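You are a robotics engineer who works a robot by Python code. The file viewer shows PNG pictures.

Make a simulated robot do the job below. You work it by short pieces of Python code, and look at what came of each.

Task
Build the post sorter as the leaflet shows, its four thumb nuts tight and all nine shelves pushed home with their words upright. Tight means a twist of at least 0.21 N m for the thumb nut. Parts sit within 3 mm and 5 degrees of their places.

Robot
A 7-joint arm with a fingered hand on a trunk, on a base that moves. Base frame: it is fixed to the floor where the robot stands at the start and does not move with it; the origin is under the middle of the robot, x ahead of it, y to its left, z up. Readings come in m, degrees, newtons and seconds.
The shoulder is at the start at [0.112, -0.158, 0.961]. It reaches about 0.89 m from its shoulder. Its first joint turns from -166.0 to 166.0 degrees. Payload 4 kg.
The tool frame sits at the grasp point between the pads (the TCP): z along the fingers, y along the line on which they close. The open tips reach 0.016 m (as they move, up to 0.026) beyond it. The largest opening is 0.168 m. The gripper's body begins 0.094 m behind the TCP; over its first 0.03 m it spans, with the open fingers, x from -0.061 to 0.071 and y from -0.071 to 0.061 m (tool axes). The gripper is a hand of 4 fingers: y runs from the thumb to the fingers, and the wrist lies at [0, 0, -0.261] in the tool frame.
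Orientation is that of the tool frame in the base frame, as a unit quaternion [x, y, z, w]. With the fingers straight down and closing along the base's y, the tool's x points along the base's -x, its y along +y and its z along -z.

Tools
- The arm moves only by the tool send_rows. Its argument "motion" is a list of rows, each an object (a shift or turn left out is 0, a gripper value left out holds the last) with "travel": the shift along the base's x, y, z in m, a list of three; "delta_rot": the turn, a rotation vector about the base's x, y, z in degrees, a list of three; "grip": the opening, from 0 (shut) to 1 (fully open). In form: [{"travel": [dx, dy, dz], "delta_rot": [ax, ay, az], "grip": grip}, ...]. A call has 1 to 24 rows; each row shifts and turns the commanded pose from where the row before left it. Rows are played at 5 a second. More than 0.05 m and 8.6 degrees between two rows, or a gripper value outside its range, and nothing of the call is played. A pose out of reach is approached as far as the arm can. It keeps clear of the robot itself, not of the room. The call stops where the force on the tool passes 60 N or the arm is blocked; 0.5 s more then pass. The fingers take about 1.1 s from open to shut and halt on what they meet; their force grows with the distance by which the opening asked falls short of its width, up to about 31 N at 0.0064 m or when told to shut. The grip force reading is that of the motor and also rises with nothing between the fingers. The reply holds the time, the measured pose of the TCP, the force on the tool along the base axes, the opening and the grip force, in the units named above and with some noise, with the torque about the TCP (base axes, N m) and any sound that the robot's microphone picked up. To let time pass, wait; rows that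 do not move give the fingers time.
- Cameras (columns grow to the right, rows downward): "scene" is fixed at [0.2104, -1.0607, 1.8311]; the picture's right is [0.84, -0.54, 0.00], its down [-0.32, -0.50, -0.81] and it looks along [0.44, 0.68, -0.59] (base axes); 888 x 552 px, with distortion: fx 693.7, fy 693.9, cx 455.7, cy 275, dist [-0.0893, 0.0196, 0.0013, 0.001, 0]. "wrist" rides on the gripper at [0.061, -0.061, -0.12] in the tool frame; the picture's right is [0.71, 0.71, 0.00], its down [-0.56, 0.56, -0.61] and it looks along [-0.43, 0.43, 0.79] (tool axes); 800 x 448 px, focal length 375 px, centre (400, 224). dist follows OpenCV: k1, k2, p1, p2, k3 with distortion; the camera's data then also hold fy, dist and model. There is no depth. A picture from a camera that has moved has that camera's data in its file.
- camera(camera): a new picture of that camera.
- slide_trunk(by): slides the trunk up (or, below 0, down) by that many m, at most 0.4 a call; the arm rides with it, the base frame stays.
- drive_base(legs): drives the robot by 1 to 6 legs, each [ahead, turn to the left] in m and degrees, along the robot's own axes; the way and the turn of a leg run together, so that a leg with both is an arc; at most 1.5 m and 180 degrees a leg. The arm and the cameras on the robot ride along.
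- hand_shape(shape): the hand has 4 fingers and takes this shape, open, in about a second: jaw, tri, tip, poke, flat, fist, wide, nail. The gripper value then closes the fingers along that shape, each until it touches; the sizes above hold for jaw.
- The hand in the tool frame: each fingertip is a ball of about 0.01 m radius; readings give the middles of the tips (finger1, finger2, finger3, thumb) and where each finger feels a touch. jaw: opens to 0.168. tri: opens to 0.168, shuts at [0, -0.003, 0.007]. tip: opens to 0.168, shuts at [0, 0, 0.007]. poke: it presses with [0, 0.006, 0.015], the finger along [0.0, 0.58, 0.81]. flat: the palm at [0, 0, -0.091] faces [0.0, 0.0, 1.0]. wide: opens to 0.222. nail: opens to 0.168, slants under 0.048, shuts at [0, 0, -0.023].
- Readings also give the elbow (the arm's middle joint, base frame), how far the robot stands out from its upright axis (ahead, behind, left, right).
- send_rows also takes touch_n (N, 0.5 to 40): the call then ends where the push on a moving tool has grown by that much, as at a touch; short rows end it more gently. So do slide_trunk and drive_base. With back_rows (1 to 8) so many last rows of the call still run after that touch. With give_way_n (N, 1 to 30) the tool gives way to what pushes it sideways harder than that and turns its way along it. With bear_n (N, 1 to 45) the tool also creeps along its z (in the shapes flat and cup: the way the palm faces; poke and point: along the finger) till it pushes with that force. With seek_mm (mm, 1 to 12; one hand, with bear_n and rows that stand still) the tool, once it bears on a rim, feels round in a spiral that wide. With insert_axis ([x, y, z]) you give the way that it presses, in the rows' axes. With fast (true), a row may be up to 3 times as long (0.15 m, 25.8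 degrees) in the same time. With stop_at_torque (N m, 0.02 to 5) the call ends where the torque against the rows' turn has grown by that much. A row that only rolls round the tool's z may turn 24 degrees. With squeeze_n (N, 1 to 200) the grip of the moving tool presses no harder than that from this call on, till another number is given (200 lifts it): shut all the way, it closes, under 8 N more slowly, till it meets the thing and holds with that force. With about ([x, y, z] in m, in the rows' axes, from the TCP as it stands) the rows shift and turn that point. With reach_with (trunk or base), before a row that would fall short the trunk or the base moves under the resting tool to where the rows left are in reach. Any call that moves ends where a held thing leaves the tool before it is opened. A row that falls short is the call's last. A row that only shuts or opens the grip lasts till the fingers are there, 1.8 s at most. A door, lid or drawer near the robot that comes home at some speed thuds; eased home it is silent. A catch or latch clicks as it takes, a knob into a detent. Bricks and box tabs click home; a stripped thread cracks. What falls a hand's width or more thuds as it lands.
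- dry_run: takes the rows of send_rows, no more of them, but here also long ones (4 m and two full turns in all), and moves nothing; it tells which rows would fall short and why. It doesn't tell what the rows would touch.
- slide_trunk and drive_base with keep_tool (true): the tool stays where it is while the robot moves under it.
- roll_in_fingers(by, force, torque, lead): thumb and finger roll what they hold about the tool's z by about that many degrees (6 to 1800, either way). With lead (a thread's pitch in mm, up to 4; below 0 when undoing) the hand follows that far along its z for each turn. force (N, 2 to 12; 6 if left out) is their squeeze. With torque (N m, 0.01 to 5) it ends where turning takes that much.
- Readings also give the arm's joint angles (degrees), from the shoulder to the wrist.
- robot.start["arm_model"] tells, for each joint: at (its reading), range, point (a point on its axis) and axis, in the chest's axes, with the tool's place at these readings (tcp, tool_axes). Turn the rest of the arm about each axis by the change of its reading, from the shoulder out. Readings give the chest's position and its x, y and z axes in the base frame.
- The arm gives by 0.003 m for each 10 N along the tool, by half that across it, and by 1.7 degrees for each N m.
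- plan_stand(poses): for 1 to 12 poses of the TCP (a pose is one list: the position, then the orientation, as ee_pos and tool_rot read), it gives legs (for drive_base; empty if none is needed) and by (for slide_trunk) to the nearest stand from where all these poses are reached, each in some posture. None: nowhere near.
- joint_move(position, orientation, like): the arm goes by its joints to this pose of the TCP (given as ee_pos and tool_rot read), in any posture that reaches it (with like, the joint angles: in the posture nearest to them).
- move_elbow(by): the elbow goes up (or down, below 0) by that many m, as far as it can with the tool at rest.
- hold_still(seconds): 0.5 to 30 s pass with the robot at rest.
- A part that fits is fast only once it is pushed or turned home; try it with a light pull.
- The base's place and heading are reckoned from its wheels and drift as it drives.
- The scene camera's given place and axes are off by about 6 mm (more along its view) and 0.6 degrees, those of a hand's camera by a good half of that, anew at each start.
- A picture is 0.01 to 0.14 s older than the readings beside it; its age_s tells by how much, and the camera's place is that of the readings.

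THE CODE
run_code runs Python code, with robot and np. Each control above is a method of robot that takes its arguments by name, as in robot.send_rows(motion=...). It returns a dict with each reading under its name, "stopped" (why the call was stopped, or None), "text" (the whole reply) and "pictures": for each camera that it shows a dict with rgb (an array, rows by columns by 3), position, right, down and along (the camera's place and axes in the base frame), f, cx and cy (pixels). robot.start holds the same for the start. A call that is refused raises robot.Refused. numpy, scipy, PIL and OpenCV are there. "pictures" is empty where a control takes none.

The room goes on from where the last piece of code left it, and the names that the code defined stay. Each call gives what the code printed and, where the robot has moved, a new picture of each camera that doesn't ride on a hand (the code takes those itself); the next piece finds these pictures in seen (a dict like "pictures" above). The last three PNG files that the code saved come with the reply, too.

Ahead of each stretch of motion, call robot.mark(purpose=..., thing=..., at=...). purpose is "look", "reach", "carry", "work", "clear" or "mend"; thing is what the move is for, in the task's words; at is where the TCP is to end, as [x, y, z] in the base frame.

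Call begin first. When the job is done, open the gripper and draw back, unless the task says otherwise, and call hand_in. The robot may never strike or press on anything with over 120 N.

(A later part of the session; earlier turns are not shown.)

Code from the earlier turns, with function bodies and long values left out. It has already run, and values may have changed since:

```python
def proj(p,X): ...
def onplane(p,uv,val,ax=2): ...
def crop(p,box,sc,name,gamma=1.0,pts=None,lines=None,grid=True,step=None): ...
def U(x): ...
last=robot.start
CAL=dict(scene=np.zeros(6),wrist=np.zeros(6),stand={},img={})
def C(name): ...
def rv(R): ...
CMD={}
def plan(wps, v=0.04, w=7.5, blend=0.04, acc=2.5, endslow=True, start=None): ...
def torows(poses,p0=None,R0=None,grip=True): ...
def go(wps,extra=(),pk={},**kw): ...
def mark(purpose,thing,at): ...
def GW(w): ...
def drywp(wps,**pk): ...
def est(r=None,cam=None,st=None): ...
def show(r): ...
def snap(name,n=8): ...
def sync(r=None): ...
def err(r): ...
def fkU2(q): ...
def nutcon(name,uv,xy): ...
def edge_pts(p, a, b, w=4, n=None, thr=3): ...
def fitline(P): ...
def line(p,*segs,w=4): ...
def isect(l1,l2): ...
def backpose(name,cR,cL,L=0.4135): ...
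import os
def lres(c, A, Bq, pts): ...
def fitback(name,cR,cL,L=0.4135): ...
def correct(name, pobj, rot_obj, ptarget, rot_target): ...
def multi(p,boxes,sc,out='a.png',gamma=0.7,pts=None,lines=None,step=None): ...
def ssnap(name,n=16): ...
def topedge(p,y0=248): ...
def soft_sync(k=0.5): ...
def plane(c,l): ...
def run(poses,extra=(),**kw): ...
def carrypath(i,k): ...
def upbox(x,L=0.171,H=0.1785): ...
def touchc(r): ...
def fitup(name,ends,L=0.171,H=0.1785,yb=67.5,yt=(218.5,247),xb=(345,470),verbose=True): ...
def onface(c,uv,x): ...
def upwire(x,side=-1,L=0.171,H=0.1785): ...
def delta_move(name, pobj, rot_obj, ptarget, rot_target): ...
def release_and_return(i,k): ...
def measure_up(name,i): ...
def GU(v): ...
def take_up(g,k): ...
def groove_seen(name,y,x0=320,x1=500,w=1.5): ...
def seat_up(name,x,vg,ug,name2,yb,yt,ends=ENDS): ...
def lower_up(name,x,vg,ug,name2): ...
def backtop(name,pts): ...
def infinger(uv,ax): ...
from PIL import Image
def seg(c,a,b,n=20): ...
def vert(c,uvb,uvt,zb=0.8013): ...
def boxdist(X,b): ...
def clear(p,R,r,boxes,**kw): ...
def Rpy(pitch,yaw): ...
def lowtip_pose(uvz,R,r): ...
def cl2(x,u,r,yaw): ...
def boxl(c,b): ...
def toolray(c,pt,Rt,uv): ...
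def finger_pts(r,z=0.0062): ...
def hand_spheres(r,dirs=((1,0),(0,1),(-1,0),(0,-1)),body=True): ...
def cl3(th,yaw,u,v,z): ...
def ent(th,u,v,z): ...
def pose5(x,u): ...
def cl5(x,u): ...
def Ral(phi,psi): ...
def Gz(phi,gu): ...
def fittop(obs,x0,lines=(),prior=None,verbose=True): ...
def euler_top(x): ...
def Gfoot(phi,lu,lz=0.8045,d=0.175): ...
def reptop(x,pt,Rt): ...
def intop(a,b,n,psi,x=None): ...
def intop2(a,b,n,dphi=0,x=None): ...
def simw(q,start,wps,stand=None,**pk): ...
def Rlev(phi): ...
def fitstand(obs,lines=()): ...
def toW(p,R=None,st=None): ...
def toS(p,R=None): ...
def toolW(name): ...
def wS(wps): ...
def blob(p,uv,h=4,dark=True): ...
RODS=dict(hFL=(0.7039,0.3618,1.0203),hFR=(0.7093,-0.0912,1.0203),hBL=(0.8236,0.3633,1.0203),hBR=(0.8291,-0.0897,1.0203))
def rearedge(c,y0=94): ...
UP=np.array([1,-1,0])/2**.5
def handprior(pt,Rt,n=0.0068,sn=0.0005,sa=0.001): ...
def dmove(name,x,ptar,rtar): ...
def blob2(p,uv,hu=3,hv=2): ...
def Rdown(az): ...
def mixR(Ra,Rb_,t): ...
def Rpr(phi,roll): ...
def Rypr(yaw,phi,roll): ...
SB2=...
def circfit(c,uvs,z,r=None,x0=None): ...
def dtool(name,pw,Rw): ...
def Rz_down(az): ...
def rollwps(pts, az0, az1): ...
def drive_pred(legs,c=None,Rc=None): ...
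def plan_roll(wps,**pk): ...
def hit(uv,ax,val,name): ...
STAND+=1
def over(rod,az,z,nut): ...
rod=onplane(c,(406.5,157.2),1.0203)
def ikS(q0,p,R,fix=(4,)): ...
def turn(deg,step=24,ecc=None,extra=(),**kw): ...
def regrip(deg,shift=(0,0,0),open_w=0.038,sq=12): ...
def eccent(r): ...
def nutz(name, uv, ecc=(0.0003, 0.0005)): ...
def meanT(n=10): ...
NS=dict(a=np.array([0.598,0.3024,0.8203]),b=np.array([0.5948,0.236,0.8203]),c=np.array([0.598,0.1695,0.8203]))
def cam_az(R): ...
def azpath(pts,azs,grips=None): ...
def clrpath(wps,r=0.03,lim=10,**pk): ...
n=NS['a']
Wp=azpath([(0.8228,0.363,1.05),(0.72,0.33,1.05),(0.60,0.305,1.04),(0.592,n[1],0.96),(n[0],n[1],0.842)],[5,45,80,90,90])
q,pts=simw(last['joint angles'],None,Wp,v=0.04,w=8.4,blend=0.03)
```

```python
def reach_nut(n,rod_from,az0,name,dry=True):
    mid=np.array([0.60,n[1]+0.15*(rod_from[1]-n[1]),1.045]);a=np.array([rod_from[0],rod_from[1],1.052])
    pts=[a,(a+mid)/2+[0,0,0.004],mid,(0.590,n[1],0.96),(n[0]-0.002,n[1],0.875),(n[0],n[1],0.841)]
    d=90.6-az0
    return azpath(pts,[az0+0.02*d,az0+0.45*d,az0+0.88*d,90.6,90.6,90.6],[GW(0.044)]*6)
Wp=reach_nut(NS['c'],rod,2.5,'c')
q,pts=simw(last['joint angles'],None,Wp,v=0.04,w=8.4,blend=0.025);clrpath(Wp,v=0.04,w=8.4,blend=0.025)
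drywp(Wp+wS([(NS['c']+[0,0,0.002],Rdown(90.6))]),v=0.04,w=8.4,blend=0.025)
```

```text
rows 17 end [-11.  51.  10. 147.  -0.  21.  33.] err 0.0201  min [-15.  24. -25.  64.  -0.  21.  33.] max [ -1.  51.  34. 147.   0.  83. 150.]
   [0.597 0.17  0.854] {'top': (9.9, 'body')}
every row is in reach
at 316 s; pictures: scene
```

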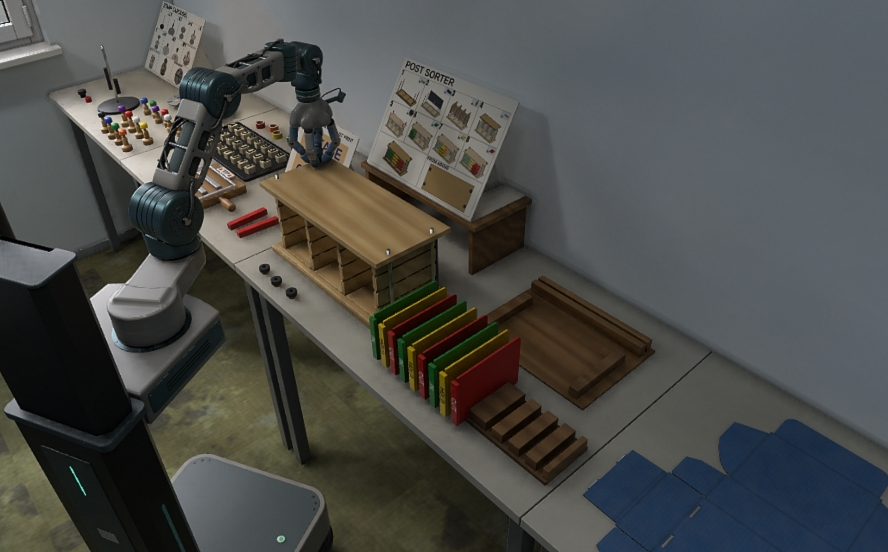

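```python
def reach_nut(n,rod_from,az0):
    mid=np.array([0.595,n[1]+0.15*(rod_from[1]-n[1]),1.045]);a=np.array([rod_from[0],rod_from[1],1.052])
    pts=[a,(a+mid)/2+[0,0,0.004],mid,(0.581,n[1],0.96),(0.583,n[1],0.865),(n[0]-0.001,n[1],0.841)]
    d=90.6-az0
    return azpath(pts,[az0+0.02*d,az0+0.45*d,az0+0.88*d,90.6,90.6,90.6],[GW(0.044)]*6)
mark('clear','thumb nut',toS((rod[0],rod[1],1.052)))
r=robot.send_rows(motion=[{'grip':GW(0.044)}]);show(r);CMD['g']=GW(0.044);print(r['fingertips'])
Wp=reach_nut(NS['c'],rod,2.5)
t=robot.dry_run(motion=torows(plan(Wp,v=0.036,w=8.4,blend=0.025)))['text'].split('\nfingertips')[0];print(t[:200])
if t.startswith('every row'):
    mark('reach','thumb nut',toS(NS['c']+[0,0,0.002]))
    r=go(Wp,pk=dict(v=0.036,w=8.4,blend=0.025),extra=[{}])
    snap('W73');ssnap('S27');c=C('W73');pt,Rt=toolW('W73');print(pt,rv(Rt@Rdown(90.6).T))
    crop(c,(280,80,520,300),5,'a.png',0.6,pts=proj(c,NS['c']))
    crop(C('S27'),(295,140,345,180),16,'b.png',0.7)
```

```text
t 317.2 stop None uvz [0.8314 0.3523 1.0288] F [-0.3  0.7  0.2] T [0.01 0.01 0.01] w 0.046 gf 0.0 q [-13.9, 25.1, 34.0, 65.8, 0.9, 79.9, 149.7] chest z 1.1045
[[0.0307, -0.0007, 0.0068], [-0.0001, 0.0318, 0.0056], [-0.0307, -0.0001, 0.0068], [0.0001, -0.031, 0.0066]]
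every row is in reach
t 321.3 stop None uvz [0.6051 0.1628 0.8398] F [ 1.  -0.2  0.5] T [0.02 0.04 0.01] w 0.0454 gf 0.2 q [-24.4, 70.2, 15.1, 140.8, -0.2, 24.2, 27.8] chest z 1.1045
   est [0.6041 0.162  0.8404] est-cmd mm [ 2.7  0.8 -0.6] deg [ 0.17 -0.01  0.04]
   >> ["joints allow a turn about the tool's z of: [140.0, -200.0]"]
[0.5993 0.1702 0.8407] [0.1356 0.002  0.0351]
at 321 s; pictures: scene, a.png, b.png
```

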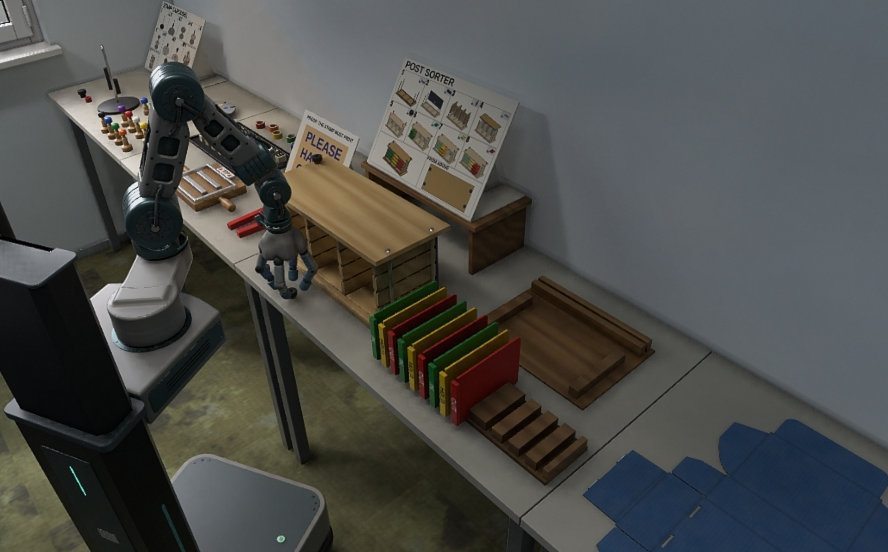

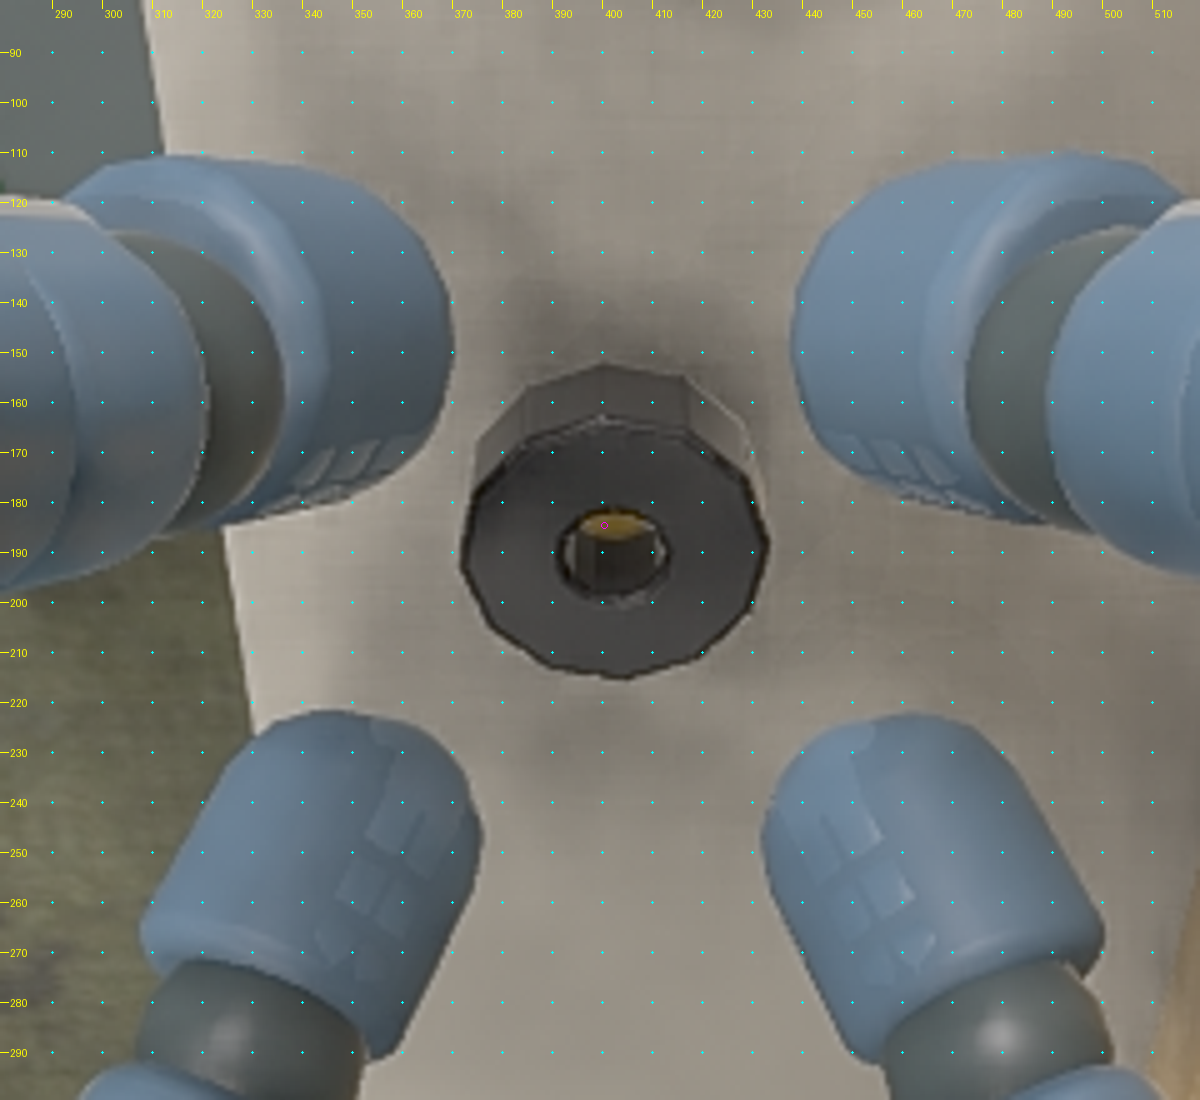

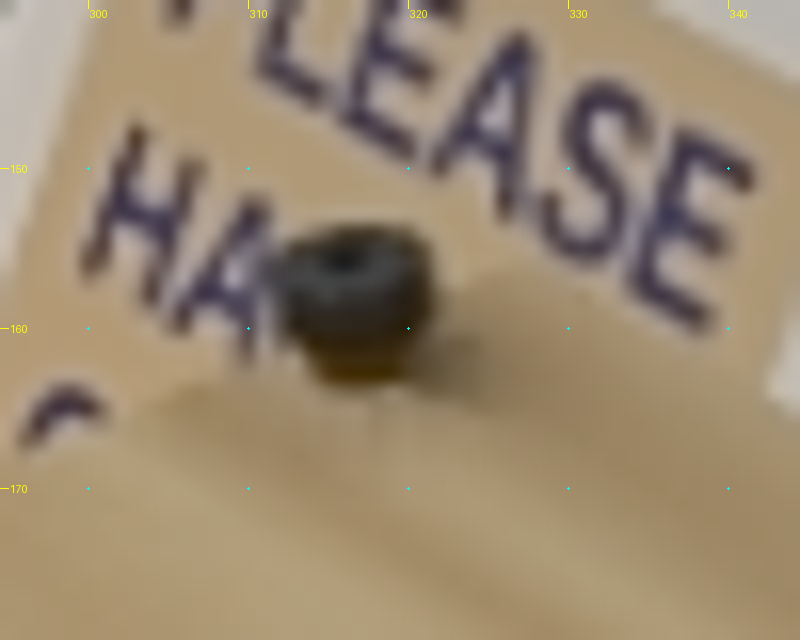

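```python
def pick_nut(name,uv):
    n=onplane(C(name),uv,0.8203);print('nut',n.round(4))
    pn,Rn=dtool(name,n+[0,0,0.0018],Rdown(90.6))
    r=go([(pn,Rn,GW(0.038))],pk=dict(v=0.008,acc=1.0),touch_n=4)
    r=robot.send_rows(motion=[{'grip':0.0}],squeeze_n=10);show(r);CMD['g']=0.0;err(r);print(r.get('touch'));return n
n=pick_nut('W73',(402.3,190.7))
def carry_nut(n,rodp,az,zh=1.06):
    d=az-90.6;top=np.array([0.60,n[1]+0.25*(rodp[1]-n[1]),zh]);e=np.array([rodp[0],rodp[1],zh])
    return azpath([(n[0]-0.004,n[1],0.842),(0.583,n[1],0.875),(0.58,n[1],0.97),top,(top+e)/2+[0,0,0.002],e],[90.6,90.6+0.05*d,90.6+0.3*d,90.6+0.55*d,90.6+0.78*d,az])
for az in (255,):
    Wc=carry_nut(n,RODS['hFR'],az)
    q,pts=simw(last['joint angles'],None,Wc,v=0.036,w=8.4,blend=0.025);clrpath(Wc,r=0.021,v=0.036,w=8.4,blend=0.025)
```

```text
nut [0.5988 0.1663 0.8203]
t 322.5 stop None uvz [0.6029 0.1569 0.8219] F [-0.5 -0.   0. ] T [-0.02  0.02 -0.02] w 0.0391 gf 0.0 q [-29.5, 77.3, 21.5, 137.2, -0.3, 21.3, 25.8] chest z 1.1056
   est [0.6028 0.1571 0.8213] est-cmd mm [ 1.9 -0.3 -1.1] deg [ 0.34 -0.08  0.09]
   >> ["joints allow a turn about the tool's z of: [140.0, -200.0]"]
t 324.0 stop None uvz [0.6027 0.157  0.8222] F [-0.1  0.4 -0.7] T [ 0.02  0.02 -0.04] w 0.0259 gf 9.8 q [-29.5, 77.3, 21.5, 137.2, -0.2, 21.3, 25.8] chest z 1.1056
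   est [0.6026 0.1568 0.8214] est-cmd mm [ 1.7 -0.6 -1. ] deg [ 0.29 -0.06  0.07]
[[0.0142, 0.0, 0.0061], [0.0005, 0.0141, 0.0058], [-0.0126, 0.0003, 0.0066], [-0.0001, -0.0141, 0.006]]
rows 23 end [  11.   59.   14.   89.   -0.   77. -161.] err 0.0003  min [ -31.   59.  -12.   89.   -0.   24. -161.] max [ 11.  79.  19. 140.   0.  77.  26.]
at 324 s; pictures: scene
```

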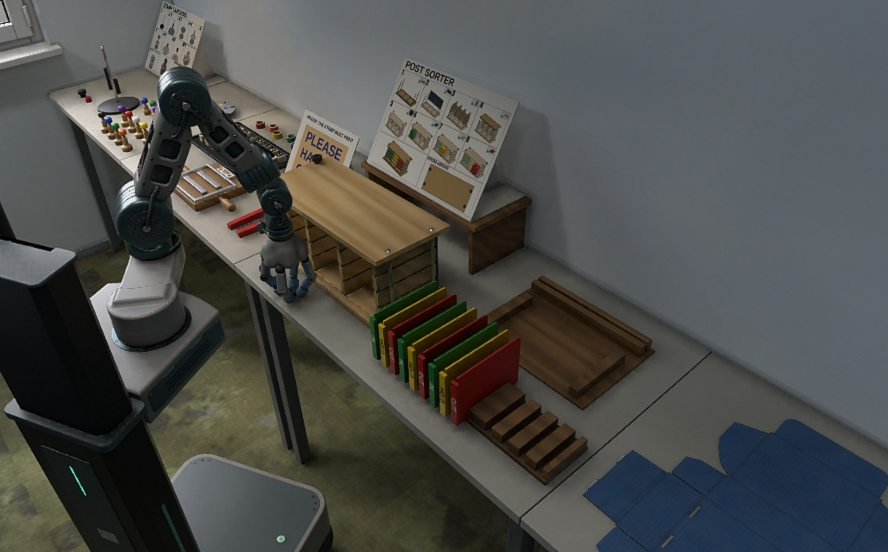

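```python
Wc=carry_nut(n,RODS['hFR'],255,1.064)
mark('carry','thumb nut',toS(np.array(RODS['hFR'])+[0,0,0.015]))
r=go(Wc,pk=dict(v=0.036,w=8.4,blend=0.025),extra=[{}])
snap('W74');c=C('W74');pt,Rt=toolW('W74');print(pt,rv(Rt@Rdown(255).T))
crop(c,(330,90,480,260),6,'a.png',0.7,pts=proj(c,np.array([RODS['hFR']])))
```

```text
t 329.0 stop None uvz [ 0.7105 -0.1015  1.0628] F [-0.9  0.3 -0.1] T [0.02 0.01 0.02] w 0.026 gf 10.1 q [8.2, 61.8, 15.8, 86.3, 0.9, 78.0, -161.8] chest z 1.1056
   est [ 0.7106 -0.1014  1.0621] est-cmd mm [ 0.2 -0.6 -1.9] deg [-0.05  0.22 -0.01]
   >> ['touch: [[0.0142, 0.0007, 0.0052], [0.0001, 0.0131, 0.0059], [-0.0129, 0.0001, 0.0063], [-0.0005, -0.0142, 0.0059]]', "joints allow a turn about the tool's z of: [360.0, -10.0]"]
[ 0.7095 -0.0919  1.0622] [-0.0408  0.1674 -0.0624]
at 329 s; pictures: scene, a.png
```

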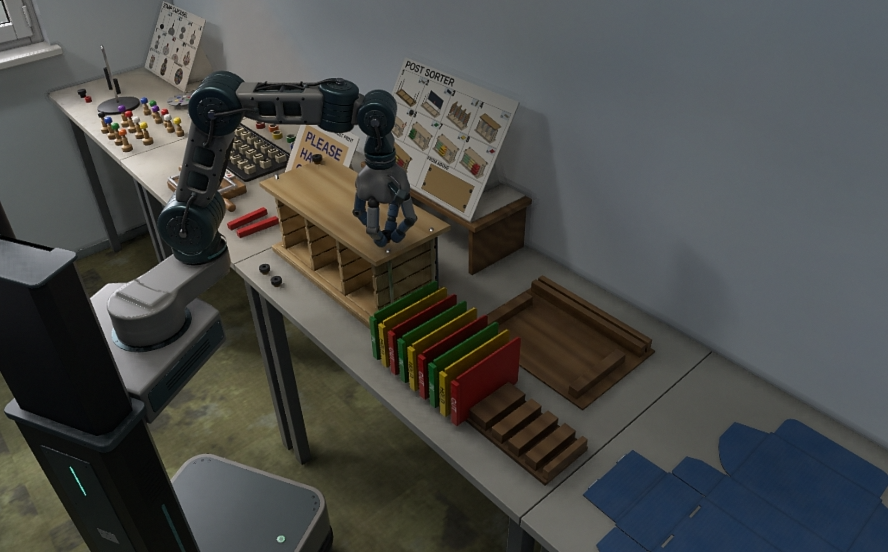

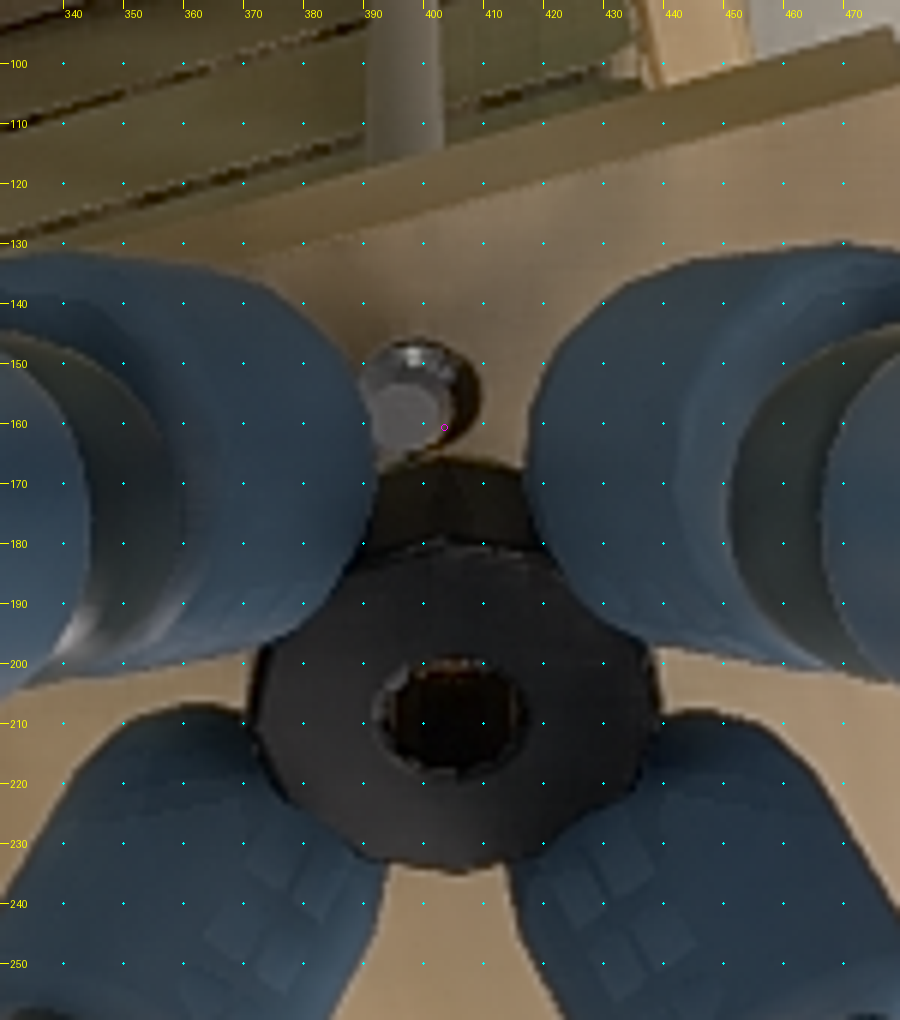

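```python
ssnap('S28',32)
ims=[]
for nm in ('S25','S27','S28'):
    crop(C(nm),(355,205,465,290),7,'_%s.png'%nm,0.6);ims.append(Image.open('_%s.png'%nm).copy());os.remove('_%s.png'%nm)
im=Image.new('RGB',(1544,1194),(255,255,255));im.paste(ims[0],(0,0));im.paste(ims[1],(774,0));im.paste(ims[2],(774,599))
crop(C('S28'),(250,145,360,230),7,'_x.png',0.6);im.paste(Image.open('_x.png'),(0,599));os.remove('_x.png');im.save('b.png')
crop(c,(0,0,800,448),2,'a.png',0.6)
```

```text
at 329 s; pictures: b.png, a.png
```

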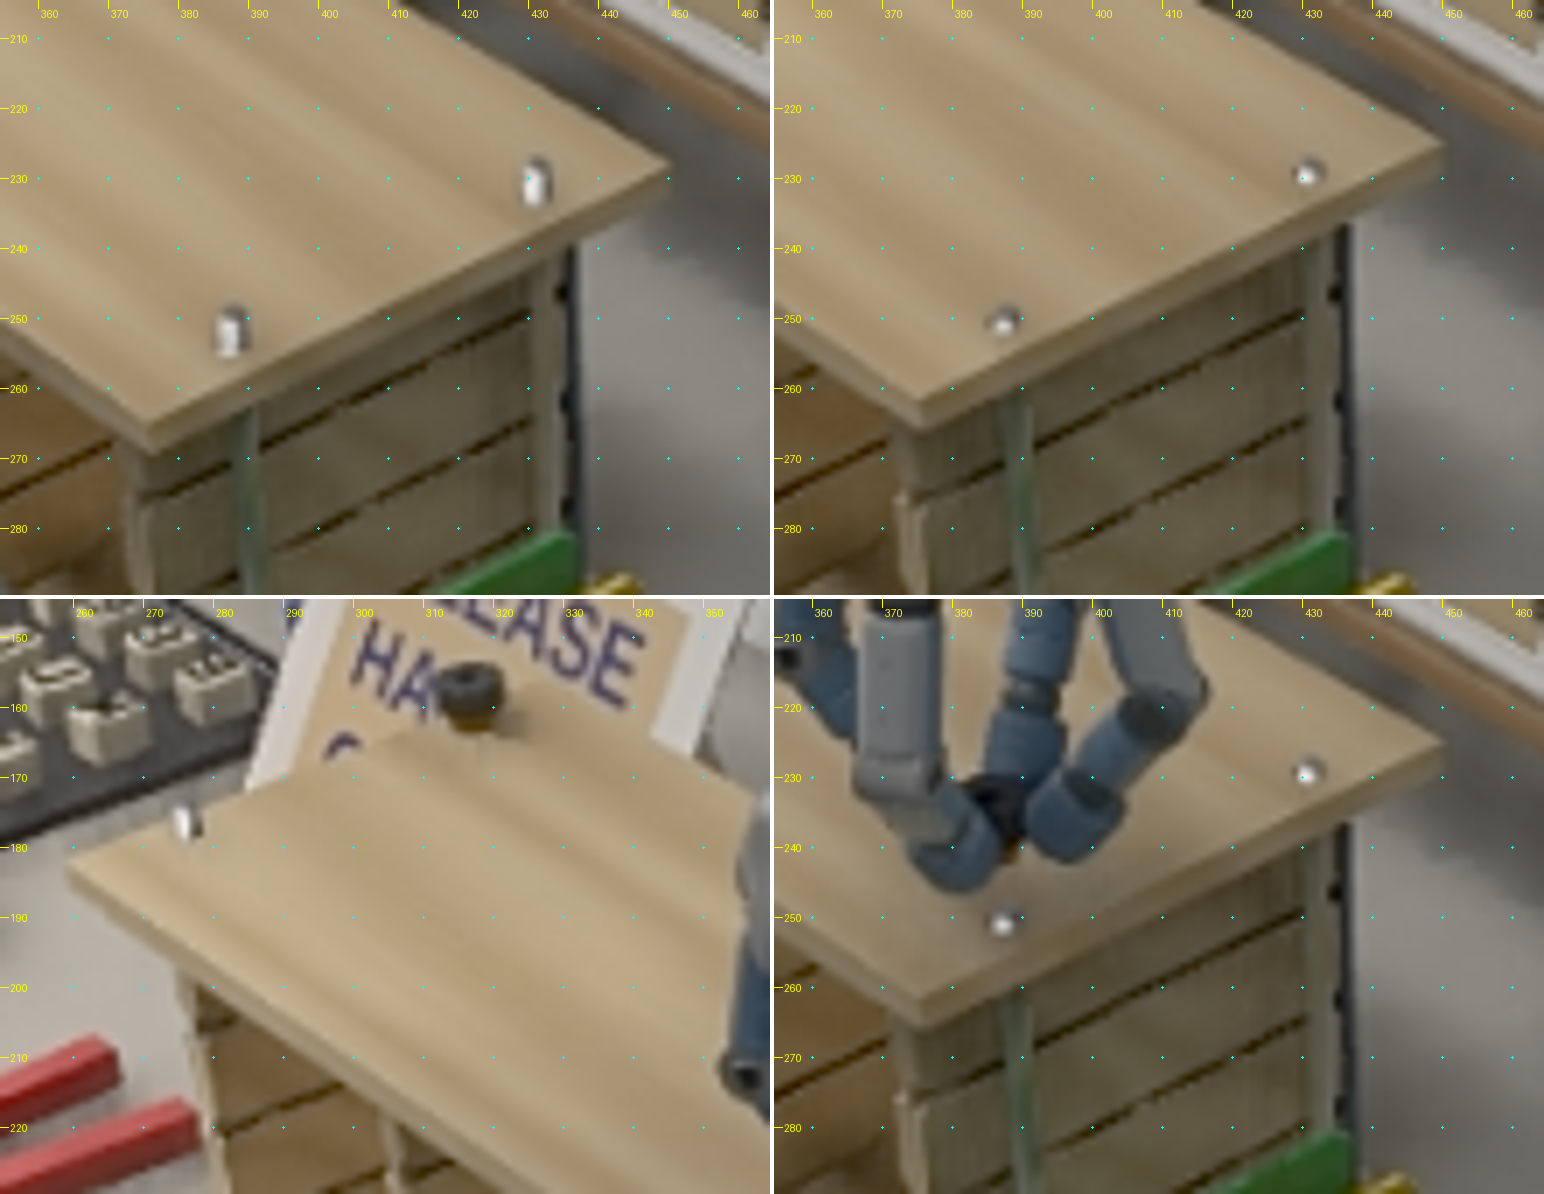

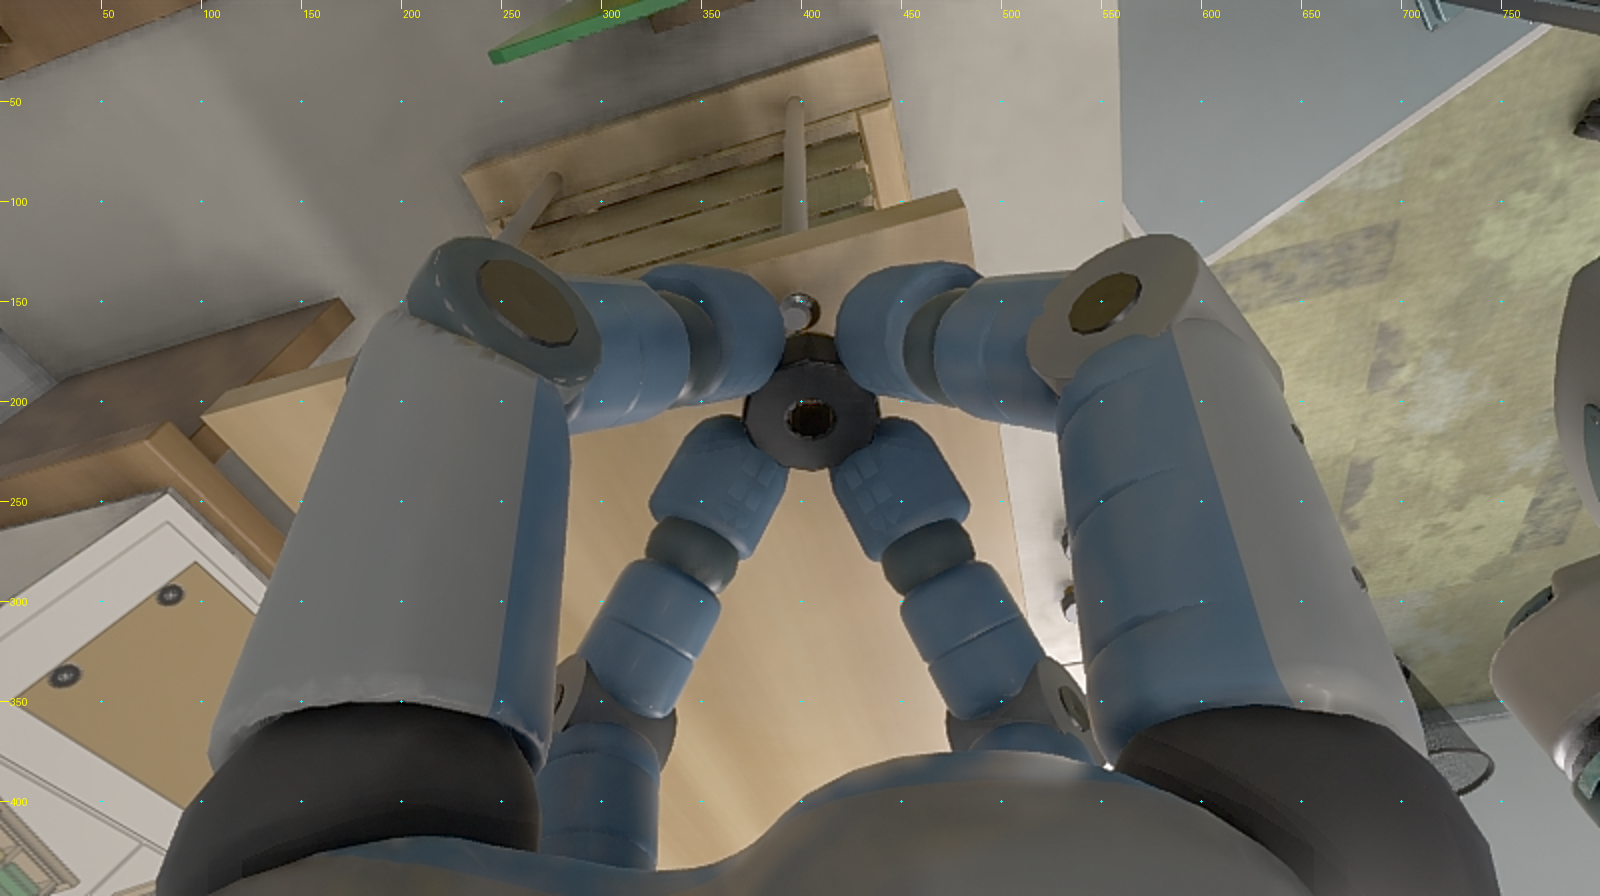

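```python
rodFR=onplane(c,(396.5,158.7),1.0203);NUT=hit((405,209.3),2,0.0015,'W74');print(rodFR,NUT.round(4))
pw,Rw=over(rodFR+[0,0.028,0],255,1.041,NUT)
pn,Rn=dtool('W74',pw,Rw)
mark('mend','top',pn+[0,0,-0.012])
r=go([((pn[0],pn[1],pn[2]+0.012),Rn,None),(pn,Rn,None)],pk=dict(v=0.015,acc=1.0,blend=0.008),squeeze_n=18)
p0=CMD['p'].copy();log=[]
for k in range(1,7):
    r=run([(p0+[0,0,-0.0025*k],Rn,0.0)],extra=[{},{}]);log.append((est()[0][2],r['contact_force'][2]))
    if r['contact_force'][2]>8: break
print(np.array(log).round(4))
ssnap('S29',16);crop(C('S29'),(355,205,465,290),9,'b.png',0.6)
```

```text
[ 0.7123 -0.0931  1.0203] [-0.      0.0006  0.0015]
t 330.2 stop None uvz [ 0.7148 -0.0754  1.0432] F [0.2 0.5 0.3] T [-0.01  0.   -0.01] w 0.0256 gf 17.8 q [4.7, 62.7, 15.2, 90.8, 0.7, 74.0, -158.8] chest z 1.1056
   est [ 0.715  -0.0755  1.0432] est-cmd mm [ 1.1 -0.7  0.4] deg [-0.19  0.34 -0.19]
   >> ['touch: [[0.015, -0.0002, 0.0064], [0.0002, 0.0145, 0.0054], [-0.0127, -0.0001, 0.0068], [0.0001, -0.0138, 0.0055]]', "joints allow a turn about the tool's z of: [330.0, -10.0]"]
t 330.8 stop None uvz [ 0.7141 -0.0754  1.0417] F [-0.6  0.3 -0.4] T [-0.01 -0.01  0.01] w 0.0256 gf 18.2 q [4.6, 62.8, 15.3, 91.3, 0.6, 73.4, -158.7] chest z 1.1056
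   est [ 0.7147 -0.0752  1.0408] est-cmd mm [ 0.8 -0.4  0.4] deg [-0.23  0.26 -0.19]
   >> ['mean force: [0.56, 0.03, -0.44]', 'touch: [[0.0144, 0.0004, 0.006], [0.0, 0.0148, 0.0056], [-0.0127, -0.0001, 0.0061], [-0.0002, -0.0145, 0.004]]', "joints allow a turn about the tool's z of: [330.0, -10.0]"]
t 331.5 stop None uvz [ 0.7149 -0.0742  1.0381] F [-0.8  0.2  0.2] T [ 0.01  0.05 -0.02] w 0.0256 gf 18.0 q [4.5, 62.9, 15.5, 91.6, 0.6, 72.9, -158.7] chest z 1.1056
   est [ 0.7151 -0.0747  1.0376] est-cmd mm [ 1.3  0.  -0.2] deg [-0.23  0.27 -0.19]
   >> ['mean force: [0.29, -0.42, -0.03]', 'touch: [[0.0144, 0.0011, 0.0051], [-0.0001, 0.0139, 0.006], [-0.0129, -0.0003, 0.0054], [0.0004, -0.0143, 0.0056]]', "joints allow a turn about the tool's z of: [330.0, -10.0]"]
t 332.2 stop None uvz [ 0.7148 -0.0754  1.0347] F [-0.4  0.2 -0.4] T [0.   0.02 0.01] w 0.0256 gf 18.1 q [4.5, 63.0, 15.6, 91.9, 0.6, 72.4, -158.7] chest z 1.1056
   est [ 0.715  -0.0757  1.035 ] est-cmd mm [ 1.2 -1.  -0.4] deg [-0.26  0.23 -0.24]
   >> ['mean force: [0.05, 0.06, -0.07]', 'touch: [[0.0141, -0.0001, 0.0065], [0.0, 0.0145, 0.0062], [-0.0138, 0.0002, 0.0062], [0.0004, -0.015, 0.0051]]', "joints allow a turn about the tool's z of: [330.0, -10.0]"]
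t 332.9 stop None uvz [ 0.7143 -0.0754  1.0347] F [-0.3 -0.5  1.5] T [-0.01  0.02  0.  ] w 0.0256 gf 17.6 q [4.4, 63.1, 15.8, 92.1, 0.6, 72.1, -158.7] chest z 1.1056
   est [ 0.7148 -0.0756  1.0336] est-cmd mm [ 0.9 -0.8  0.8] deg [-0.23  0.27 -0.24]
   >> ['mean force: [0.14, 0.07, 0.93]', 'touch: [[0.0146, 0.0007, 0.0057], [-0.0001, 0.0133, 0.0059], [-0.0138, 0.0002, 0.0057], [0.0009, -0.0142, 0.0061]]', "joints allow a turn about the tool's z of: [330.0, -10.0]"]
t 333.6 stop None uvz [ 0.7149 -0.0754  1.0307] F [-0.5  0.3  2.6] T [-0.03  0.02 -0.01] w 0.0256 gf 18.3 q [4.4, 63.1, 15.9, 92.4, 0.6, 71.7, -158.7] chest z 1.1056
   est [ 0.715  -0.0756  1.0307] est-cmd mm [ 1.1 -0.8  0.4] deg [-0.23  0.27 -0.24]
   >> ['mean force: [0.38, -0.4, 2.17]', 'touch: [[0.0139, -0.0005, 0.0058], [-0.0003, 0.013, 0.0065], [-0.0135, -0.001, 0.0058], [-0.0002, -0.0139, 0.0054]]', "joints allow a turn about the tool's z of: [330.0, -10.0]"]
t 334.7 stop None uvz [ 0.7135 -0.075   1.0308] F [ 2.1 -1.4  5.8] T [-0.01 -0.01  0.  ] w 0.0256 gf 18.1 q [4.2, 63.3, 15.8, 92.7, 0.5, 71.3, -158.7] chest z 1.1056
   est [ 0.7145 -0.0751  1.0303] est-cmd mm [ 0.7 -0.3  2.5] deg [-0.28  0.13 -0.24]
   >> ['mean force: [1.55, -0.96, 5.72]', 'touch: [[0.0141, 0.0007, 0.0054], [0.0003, 0.013, 0.0062], [-0.0128, 0.0005, 0.006], [-0.0003, -0.0139, 0.0059]]', "joints allow a turn about the tool's z of: [330.0, -10.0]"]
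[[ 1.0408 -0.4   ]
 [ 1.0376  0.2   ]
 [ 1.035  -0.4   ]
 [ 1.0336  1.5   ]
 [ 1.0307  2.6   ]
 [ 1.0303  5.8   ]]
at 335 s; pictures: scene, b.png
```

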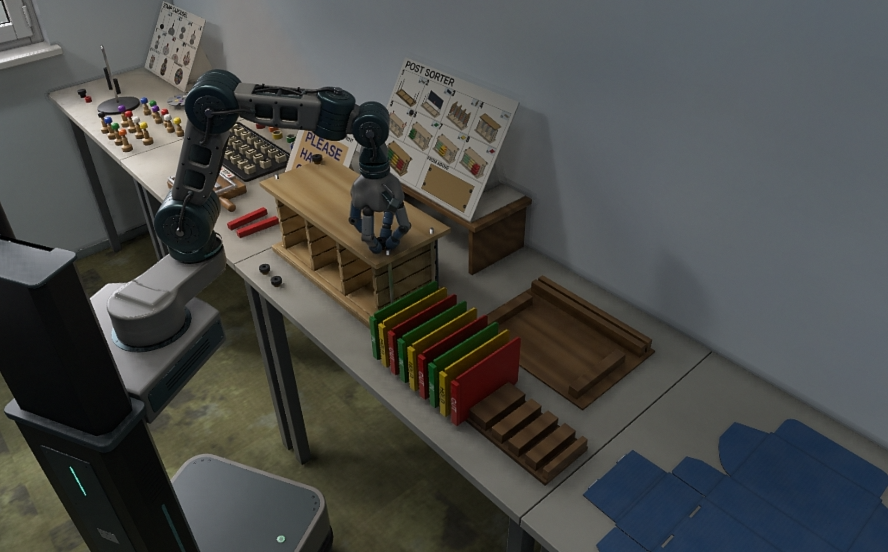

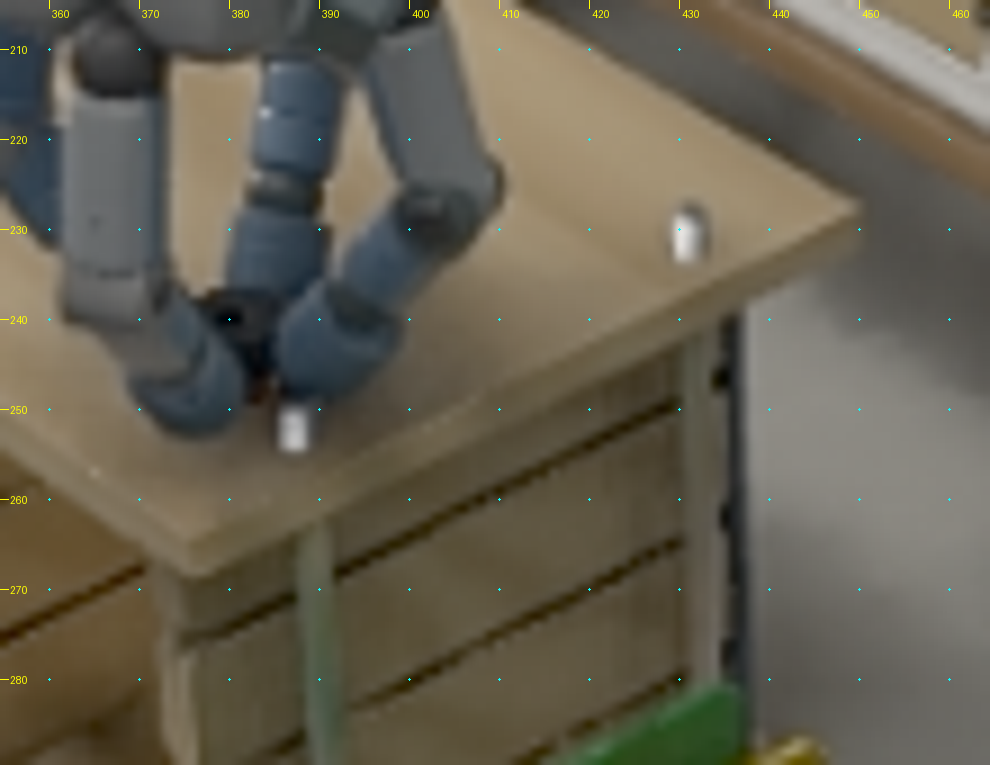

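```python
import inspect
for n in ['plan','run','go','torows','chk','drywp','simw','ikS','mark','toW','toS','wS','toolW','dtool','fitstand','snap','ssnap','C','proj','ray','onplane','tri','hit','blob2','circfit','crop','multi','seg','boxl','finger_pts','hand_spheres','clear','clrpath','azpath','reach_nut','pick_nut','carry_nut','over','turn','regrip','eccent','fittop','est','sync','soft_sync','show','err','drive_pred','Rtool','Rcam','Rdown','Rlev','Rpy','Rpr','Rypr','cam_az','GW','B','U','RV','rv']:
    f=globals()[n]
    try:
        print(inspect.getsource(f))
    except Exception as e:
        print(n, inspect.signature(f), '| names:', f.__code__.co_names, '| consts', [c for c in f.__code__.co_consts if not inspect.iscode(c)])
print(CMD, STAND, CAL)
```

```text
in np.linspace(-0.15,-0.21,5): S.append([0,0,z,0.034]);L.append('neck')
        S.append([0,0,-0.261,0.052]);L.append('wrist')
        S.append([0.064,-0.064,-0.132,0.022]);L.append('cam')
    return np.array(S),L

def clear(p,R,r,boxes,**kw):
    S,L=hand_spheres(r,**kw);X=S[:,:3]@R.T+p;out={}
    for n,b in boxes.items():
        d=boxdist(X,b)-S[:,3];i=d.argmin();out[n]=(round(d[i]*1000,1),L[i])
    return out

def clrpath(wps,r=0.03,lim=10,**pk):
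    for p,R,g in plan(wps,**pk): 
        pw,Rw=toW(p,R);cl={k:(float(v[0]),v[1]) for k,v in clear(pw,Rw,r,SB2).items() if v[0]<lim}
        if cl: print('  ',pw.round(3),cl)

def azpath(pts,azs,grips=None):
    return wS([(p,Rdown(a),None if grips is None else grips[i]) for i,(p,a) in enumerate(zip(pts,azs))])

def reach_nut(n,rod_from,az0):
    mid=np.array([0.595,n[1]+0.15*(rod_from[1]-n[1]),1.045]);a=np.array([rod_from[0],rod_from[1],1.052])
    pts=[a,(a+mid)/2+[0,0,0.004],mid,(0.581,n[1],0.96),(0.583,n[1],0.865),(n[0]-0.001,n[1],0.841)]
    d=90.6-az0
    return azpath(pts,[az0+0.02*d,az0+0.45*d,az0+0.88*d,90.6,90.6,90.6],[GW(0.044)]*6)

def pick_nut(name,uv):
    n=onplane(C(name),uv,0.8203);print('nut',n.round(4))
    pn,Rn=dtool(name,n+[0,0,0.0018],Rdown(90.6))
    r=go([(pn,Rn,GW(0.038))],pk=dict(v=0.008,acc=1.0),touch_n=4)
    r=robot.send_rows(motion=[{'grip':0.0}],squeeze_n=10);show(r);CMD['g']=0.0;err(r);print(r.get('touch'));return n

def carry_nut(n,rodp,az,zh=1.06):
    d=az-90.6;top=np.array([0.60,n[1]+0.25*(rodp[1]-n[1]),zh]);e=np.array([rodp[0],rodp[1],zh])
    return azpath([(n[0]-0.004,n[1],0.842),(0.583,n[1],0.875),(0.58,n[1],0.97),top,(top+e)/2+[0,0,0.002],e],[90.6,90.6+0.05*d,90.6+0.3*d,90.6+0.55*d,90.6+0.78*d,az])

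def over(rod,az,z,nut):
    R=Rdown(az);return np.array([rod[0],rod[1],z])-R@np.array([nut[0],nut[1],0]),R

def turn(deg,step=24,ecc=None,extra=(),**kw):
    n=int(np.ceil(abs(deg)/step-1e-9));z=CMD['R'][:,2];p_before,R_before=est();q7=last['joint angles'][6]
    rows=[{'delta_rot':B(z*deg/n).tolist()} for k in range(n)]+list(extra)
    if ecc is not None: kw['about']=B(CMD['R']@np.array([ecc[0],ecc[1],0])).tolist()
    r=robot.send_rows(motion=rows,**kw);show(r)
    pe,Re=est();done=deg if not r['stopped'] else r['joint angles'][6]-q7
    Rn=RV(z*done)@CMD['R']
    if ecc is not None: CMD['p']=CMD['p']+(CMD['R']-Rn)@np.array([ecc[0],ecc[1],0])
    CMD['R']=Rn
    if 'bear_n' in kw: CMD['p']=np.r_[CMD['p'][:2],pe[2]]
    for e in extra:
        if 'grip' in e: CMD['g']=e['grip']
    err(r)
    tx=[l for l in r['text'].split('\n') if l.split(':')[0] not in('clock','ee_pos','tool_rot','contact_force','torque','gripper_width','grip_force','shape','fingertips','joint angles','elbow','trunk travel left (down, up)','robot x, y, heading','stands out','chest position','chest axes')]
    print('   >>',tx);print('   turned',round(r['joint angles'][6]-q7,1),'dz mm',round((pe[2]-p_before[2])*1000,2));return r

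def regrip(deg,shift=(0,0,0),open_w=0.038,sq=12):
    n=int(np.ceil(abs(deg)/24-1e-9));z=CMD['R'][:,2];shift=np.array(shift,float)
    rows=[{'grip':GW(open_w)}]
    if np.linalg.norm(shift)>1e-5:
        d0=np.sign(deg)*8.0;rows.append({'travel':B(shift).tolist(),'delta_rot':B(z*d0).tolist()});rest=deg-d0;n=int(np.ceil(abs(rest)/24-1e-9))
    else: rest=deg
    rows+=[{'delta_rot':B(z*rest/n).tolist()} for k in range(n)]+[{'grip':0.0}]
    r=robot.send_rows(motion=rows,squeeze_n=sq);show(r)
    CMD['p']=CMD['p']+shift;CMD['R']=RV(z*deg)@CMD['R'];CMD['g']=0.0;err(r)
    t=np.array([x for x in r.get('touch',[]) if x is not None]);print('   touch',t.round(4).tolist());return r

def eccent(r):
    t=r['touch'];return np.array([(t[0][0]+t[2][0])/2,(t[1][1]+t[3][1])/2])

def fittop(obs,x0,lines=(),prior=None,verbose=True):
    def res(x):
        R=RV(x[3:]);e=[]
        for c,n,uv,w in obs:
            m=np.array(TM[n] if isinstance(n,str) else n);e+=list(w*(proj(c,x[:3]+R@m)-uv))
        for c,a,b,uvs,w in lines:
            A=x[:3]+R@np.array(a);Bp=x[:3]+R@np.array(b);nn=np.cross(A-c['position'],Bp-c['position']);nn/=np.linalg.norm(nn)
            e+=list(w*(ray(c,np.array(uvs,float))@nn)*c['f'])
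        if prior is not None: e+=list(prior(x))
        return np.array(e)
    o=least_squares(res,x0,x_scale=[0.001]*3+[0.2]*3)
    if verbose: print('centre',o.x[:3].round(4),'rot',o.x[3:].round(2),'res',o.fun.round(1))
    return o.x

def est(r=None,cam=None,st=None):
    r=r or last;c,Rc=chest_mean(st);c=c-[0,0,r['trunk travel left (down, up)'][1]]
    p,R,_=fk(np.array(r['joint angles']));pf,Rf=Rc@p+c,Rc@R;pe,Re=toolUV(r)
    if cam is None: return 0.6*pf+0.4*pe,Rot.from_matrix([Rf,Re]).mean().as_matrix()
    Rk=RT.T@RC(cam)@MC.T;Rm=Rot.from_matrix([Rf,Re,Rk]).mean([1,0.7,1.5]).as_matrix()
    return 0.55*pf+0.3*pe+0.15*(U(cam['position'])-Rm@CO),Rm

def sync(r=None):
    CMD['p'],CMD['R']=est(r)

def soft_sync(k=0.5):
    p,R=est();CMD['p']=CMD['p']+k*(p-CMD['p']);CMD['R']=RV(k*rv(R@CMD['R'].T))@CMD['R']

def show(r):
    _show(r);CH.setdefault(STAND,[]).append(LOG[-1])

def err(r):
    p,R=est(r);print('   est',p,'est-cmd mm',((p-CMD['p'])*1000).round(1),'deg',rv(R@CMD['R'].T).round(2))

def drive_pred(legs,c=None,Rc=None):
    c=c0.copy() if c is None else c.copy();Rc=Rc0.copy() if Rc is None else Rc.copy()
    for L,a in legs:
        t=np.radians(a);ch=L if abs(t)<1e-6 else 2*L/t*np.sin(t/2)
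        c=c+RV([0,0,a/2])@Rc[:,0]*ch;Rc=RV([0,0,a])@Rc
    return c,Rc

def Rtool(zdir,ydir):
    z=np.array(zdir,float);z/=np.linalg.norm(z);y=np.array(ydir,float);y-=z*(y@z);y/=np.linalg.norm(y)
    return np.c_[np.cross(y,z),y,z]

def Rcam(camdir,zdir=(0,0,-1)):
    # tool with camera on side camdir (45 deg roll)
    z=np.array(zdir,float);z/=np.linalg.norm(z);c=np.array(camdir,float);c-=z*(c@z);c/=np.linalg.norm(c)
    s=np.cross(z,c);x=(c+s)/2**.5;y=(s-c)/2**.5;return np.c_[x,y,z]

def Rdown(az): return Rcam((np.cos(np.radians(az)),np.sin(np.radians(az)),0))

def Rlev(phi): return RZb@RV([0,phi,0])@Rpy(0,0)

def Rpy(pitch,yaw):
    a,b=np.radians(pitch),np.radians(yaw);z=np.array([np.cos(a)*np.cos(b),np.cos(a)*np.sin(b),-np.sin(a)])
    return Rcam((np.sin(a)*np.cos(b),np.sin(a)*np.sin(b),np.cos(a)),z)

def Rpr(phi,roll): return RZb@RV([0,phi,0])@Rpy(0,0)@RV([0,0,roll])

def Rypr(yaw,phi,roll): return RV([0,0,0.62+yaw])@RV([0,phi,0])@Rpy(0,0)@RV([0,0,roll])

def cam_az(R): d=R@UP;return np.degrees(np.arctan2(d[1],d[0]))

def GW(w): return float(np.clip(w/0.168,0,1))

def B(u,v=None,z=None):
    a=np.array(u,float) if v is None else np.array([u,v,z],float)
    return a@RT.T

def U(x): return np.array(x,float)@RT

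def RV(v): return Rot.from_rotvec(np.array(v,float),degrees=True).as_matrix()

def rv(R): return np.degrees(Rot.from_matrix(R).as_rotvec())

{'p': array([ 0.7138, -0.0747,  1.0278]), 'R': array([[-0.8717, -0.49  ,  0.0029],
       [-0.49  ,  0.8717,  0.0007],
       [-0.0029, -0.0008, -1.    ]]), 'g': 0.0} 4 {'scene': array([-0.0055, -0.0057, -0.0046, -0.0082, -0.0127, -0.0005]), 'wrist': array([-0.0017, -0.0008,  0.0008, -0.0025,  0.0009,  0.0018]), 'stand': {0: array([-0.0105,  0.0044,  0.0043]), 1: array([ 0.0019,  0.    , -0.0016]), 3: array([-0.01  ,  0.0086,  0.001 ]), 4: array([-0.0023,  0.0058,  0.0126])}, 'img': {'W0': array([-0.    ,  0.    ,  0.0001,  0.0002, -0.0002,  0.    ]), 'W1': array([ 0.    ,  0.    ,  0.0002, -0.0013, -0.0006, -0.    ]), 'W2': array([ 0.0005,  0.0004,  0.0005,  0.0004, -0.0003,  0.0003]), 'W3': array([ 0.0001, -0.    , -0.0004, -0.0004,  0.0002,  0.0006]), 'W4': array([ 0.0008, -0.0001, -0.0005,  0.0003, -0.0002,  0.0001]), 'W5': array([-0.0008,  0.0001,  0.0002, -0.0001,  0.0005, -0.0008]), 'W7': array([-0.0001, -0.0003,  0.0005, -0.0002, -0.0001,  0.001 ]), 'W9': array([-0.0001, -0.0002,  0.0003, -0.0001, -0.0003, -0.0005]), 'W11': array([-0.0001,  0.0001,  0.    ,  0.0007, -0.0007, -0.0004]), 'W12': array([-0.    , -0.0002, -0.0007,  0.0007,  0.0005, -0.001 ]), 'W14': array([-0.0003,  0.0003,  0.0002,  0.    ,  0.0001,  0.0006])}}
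at 335 s; pictures: none, as the robot has not moved
```

```python
p=snap('W75');s=ssnap('S30')
crop(p,(0,0,800,448),1.5,'a.png',0.8)
crop(s,(330,130,700,400),3,'b.png',0.8)
print(last['text'])
```

```text
clock: 334.7
ee_pos: [0.7161, 0.0438, 1.0308]
tool_rot: [-0.33, 0.944, -0.002, 0.0]
contact_force: [2.3, -1.0, 5.8]
mean force: [1.55, -0.96, 5.72]
torque: [-0.01, -0.01, 0.0]
gripper_width: 0.0256
grip_force: 18.1
shape: jaw
fingertips: [[0.0213, 0.0003, 0.006], [0.0001, 0.0203, 0.0061], [-0.0191, 0.0001, 0.0055], [-0.0005, -0.0194, 0.0051]]
touch: [[0.0141, 0.0007, 0.0054], [0.0003, 0.013, 0.0062], [-0.0128, 0.0005, 0.006], [-0.0003, -0.0139, 0.0059]]
joint angles: [4.2, 63.3, 15.8, 92.7, 0.5, 71.3, -158.7]
elbow: [0.4706, 0.1841, 1.3476]
joints allow a turn about the tool's z of: [330.0, -10.0]
trunk travel left (down, up): [-0.589, 0.001]
robot x, y, heading: [0.1908, 0.1065, 38.1]
stands out: [0.443, 0.263, 0.267, 0.457]
chest position: [0.194, 0.1083, 1.1056]
chest axes: [[0.7888, 0.6147, 0.0002], [-0.6147, 0.7888, -0.0001], [-0.0002, 0.0, 1.0]]
at 335 s; pictures: a.png, b.png
```

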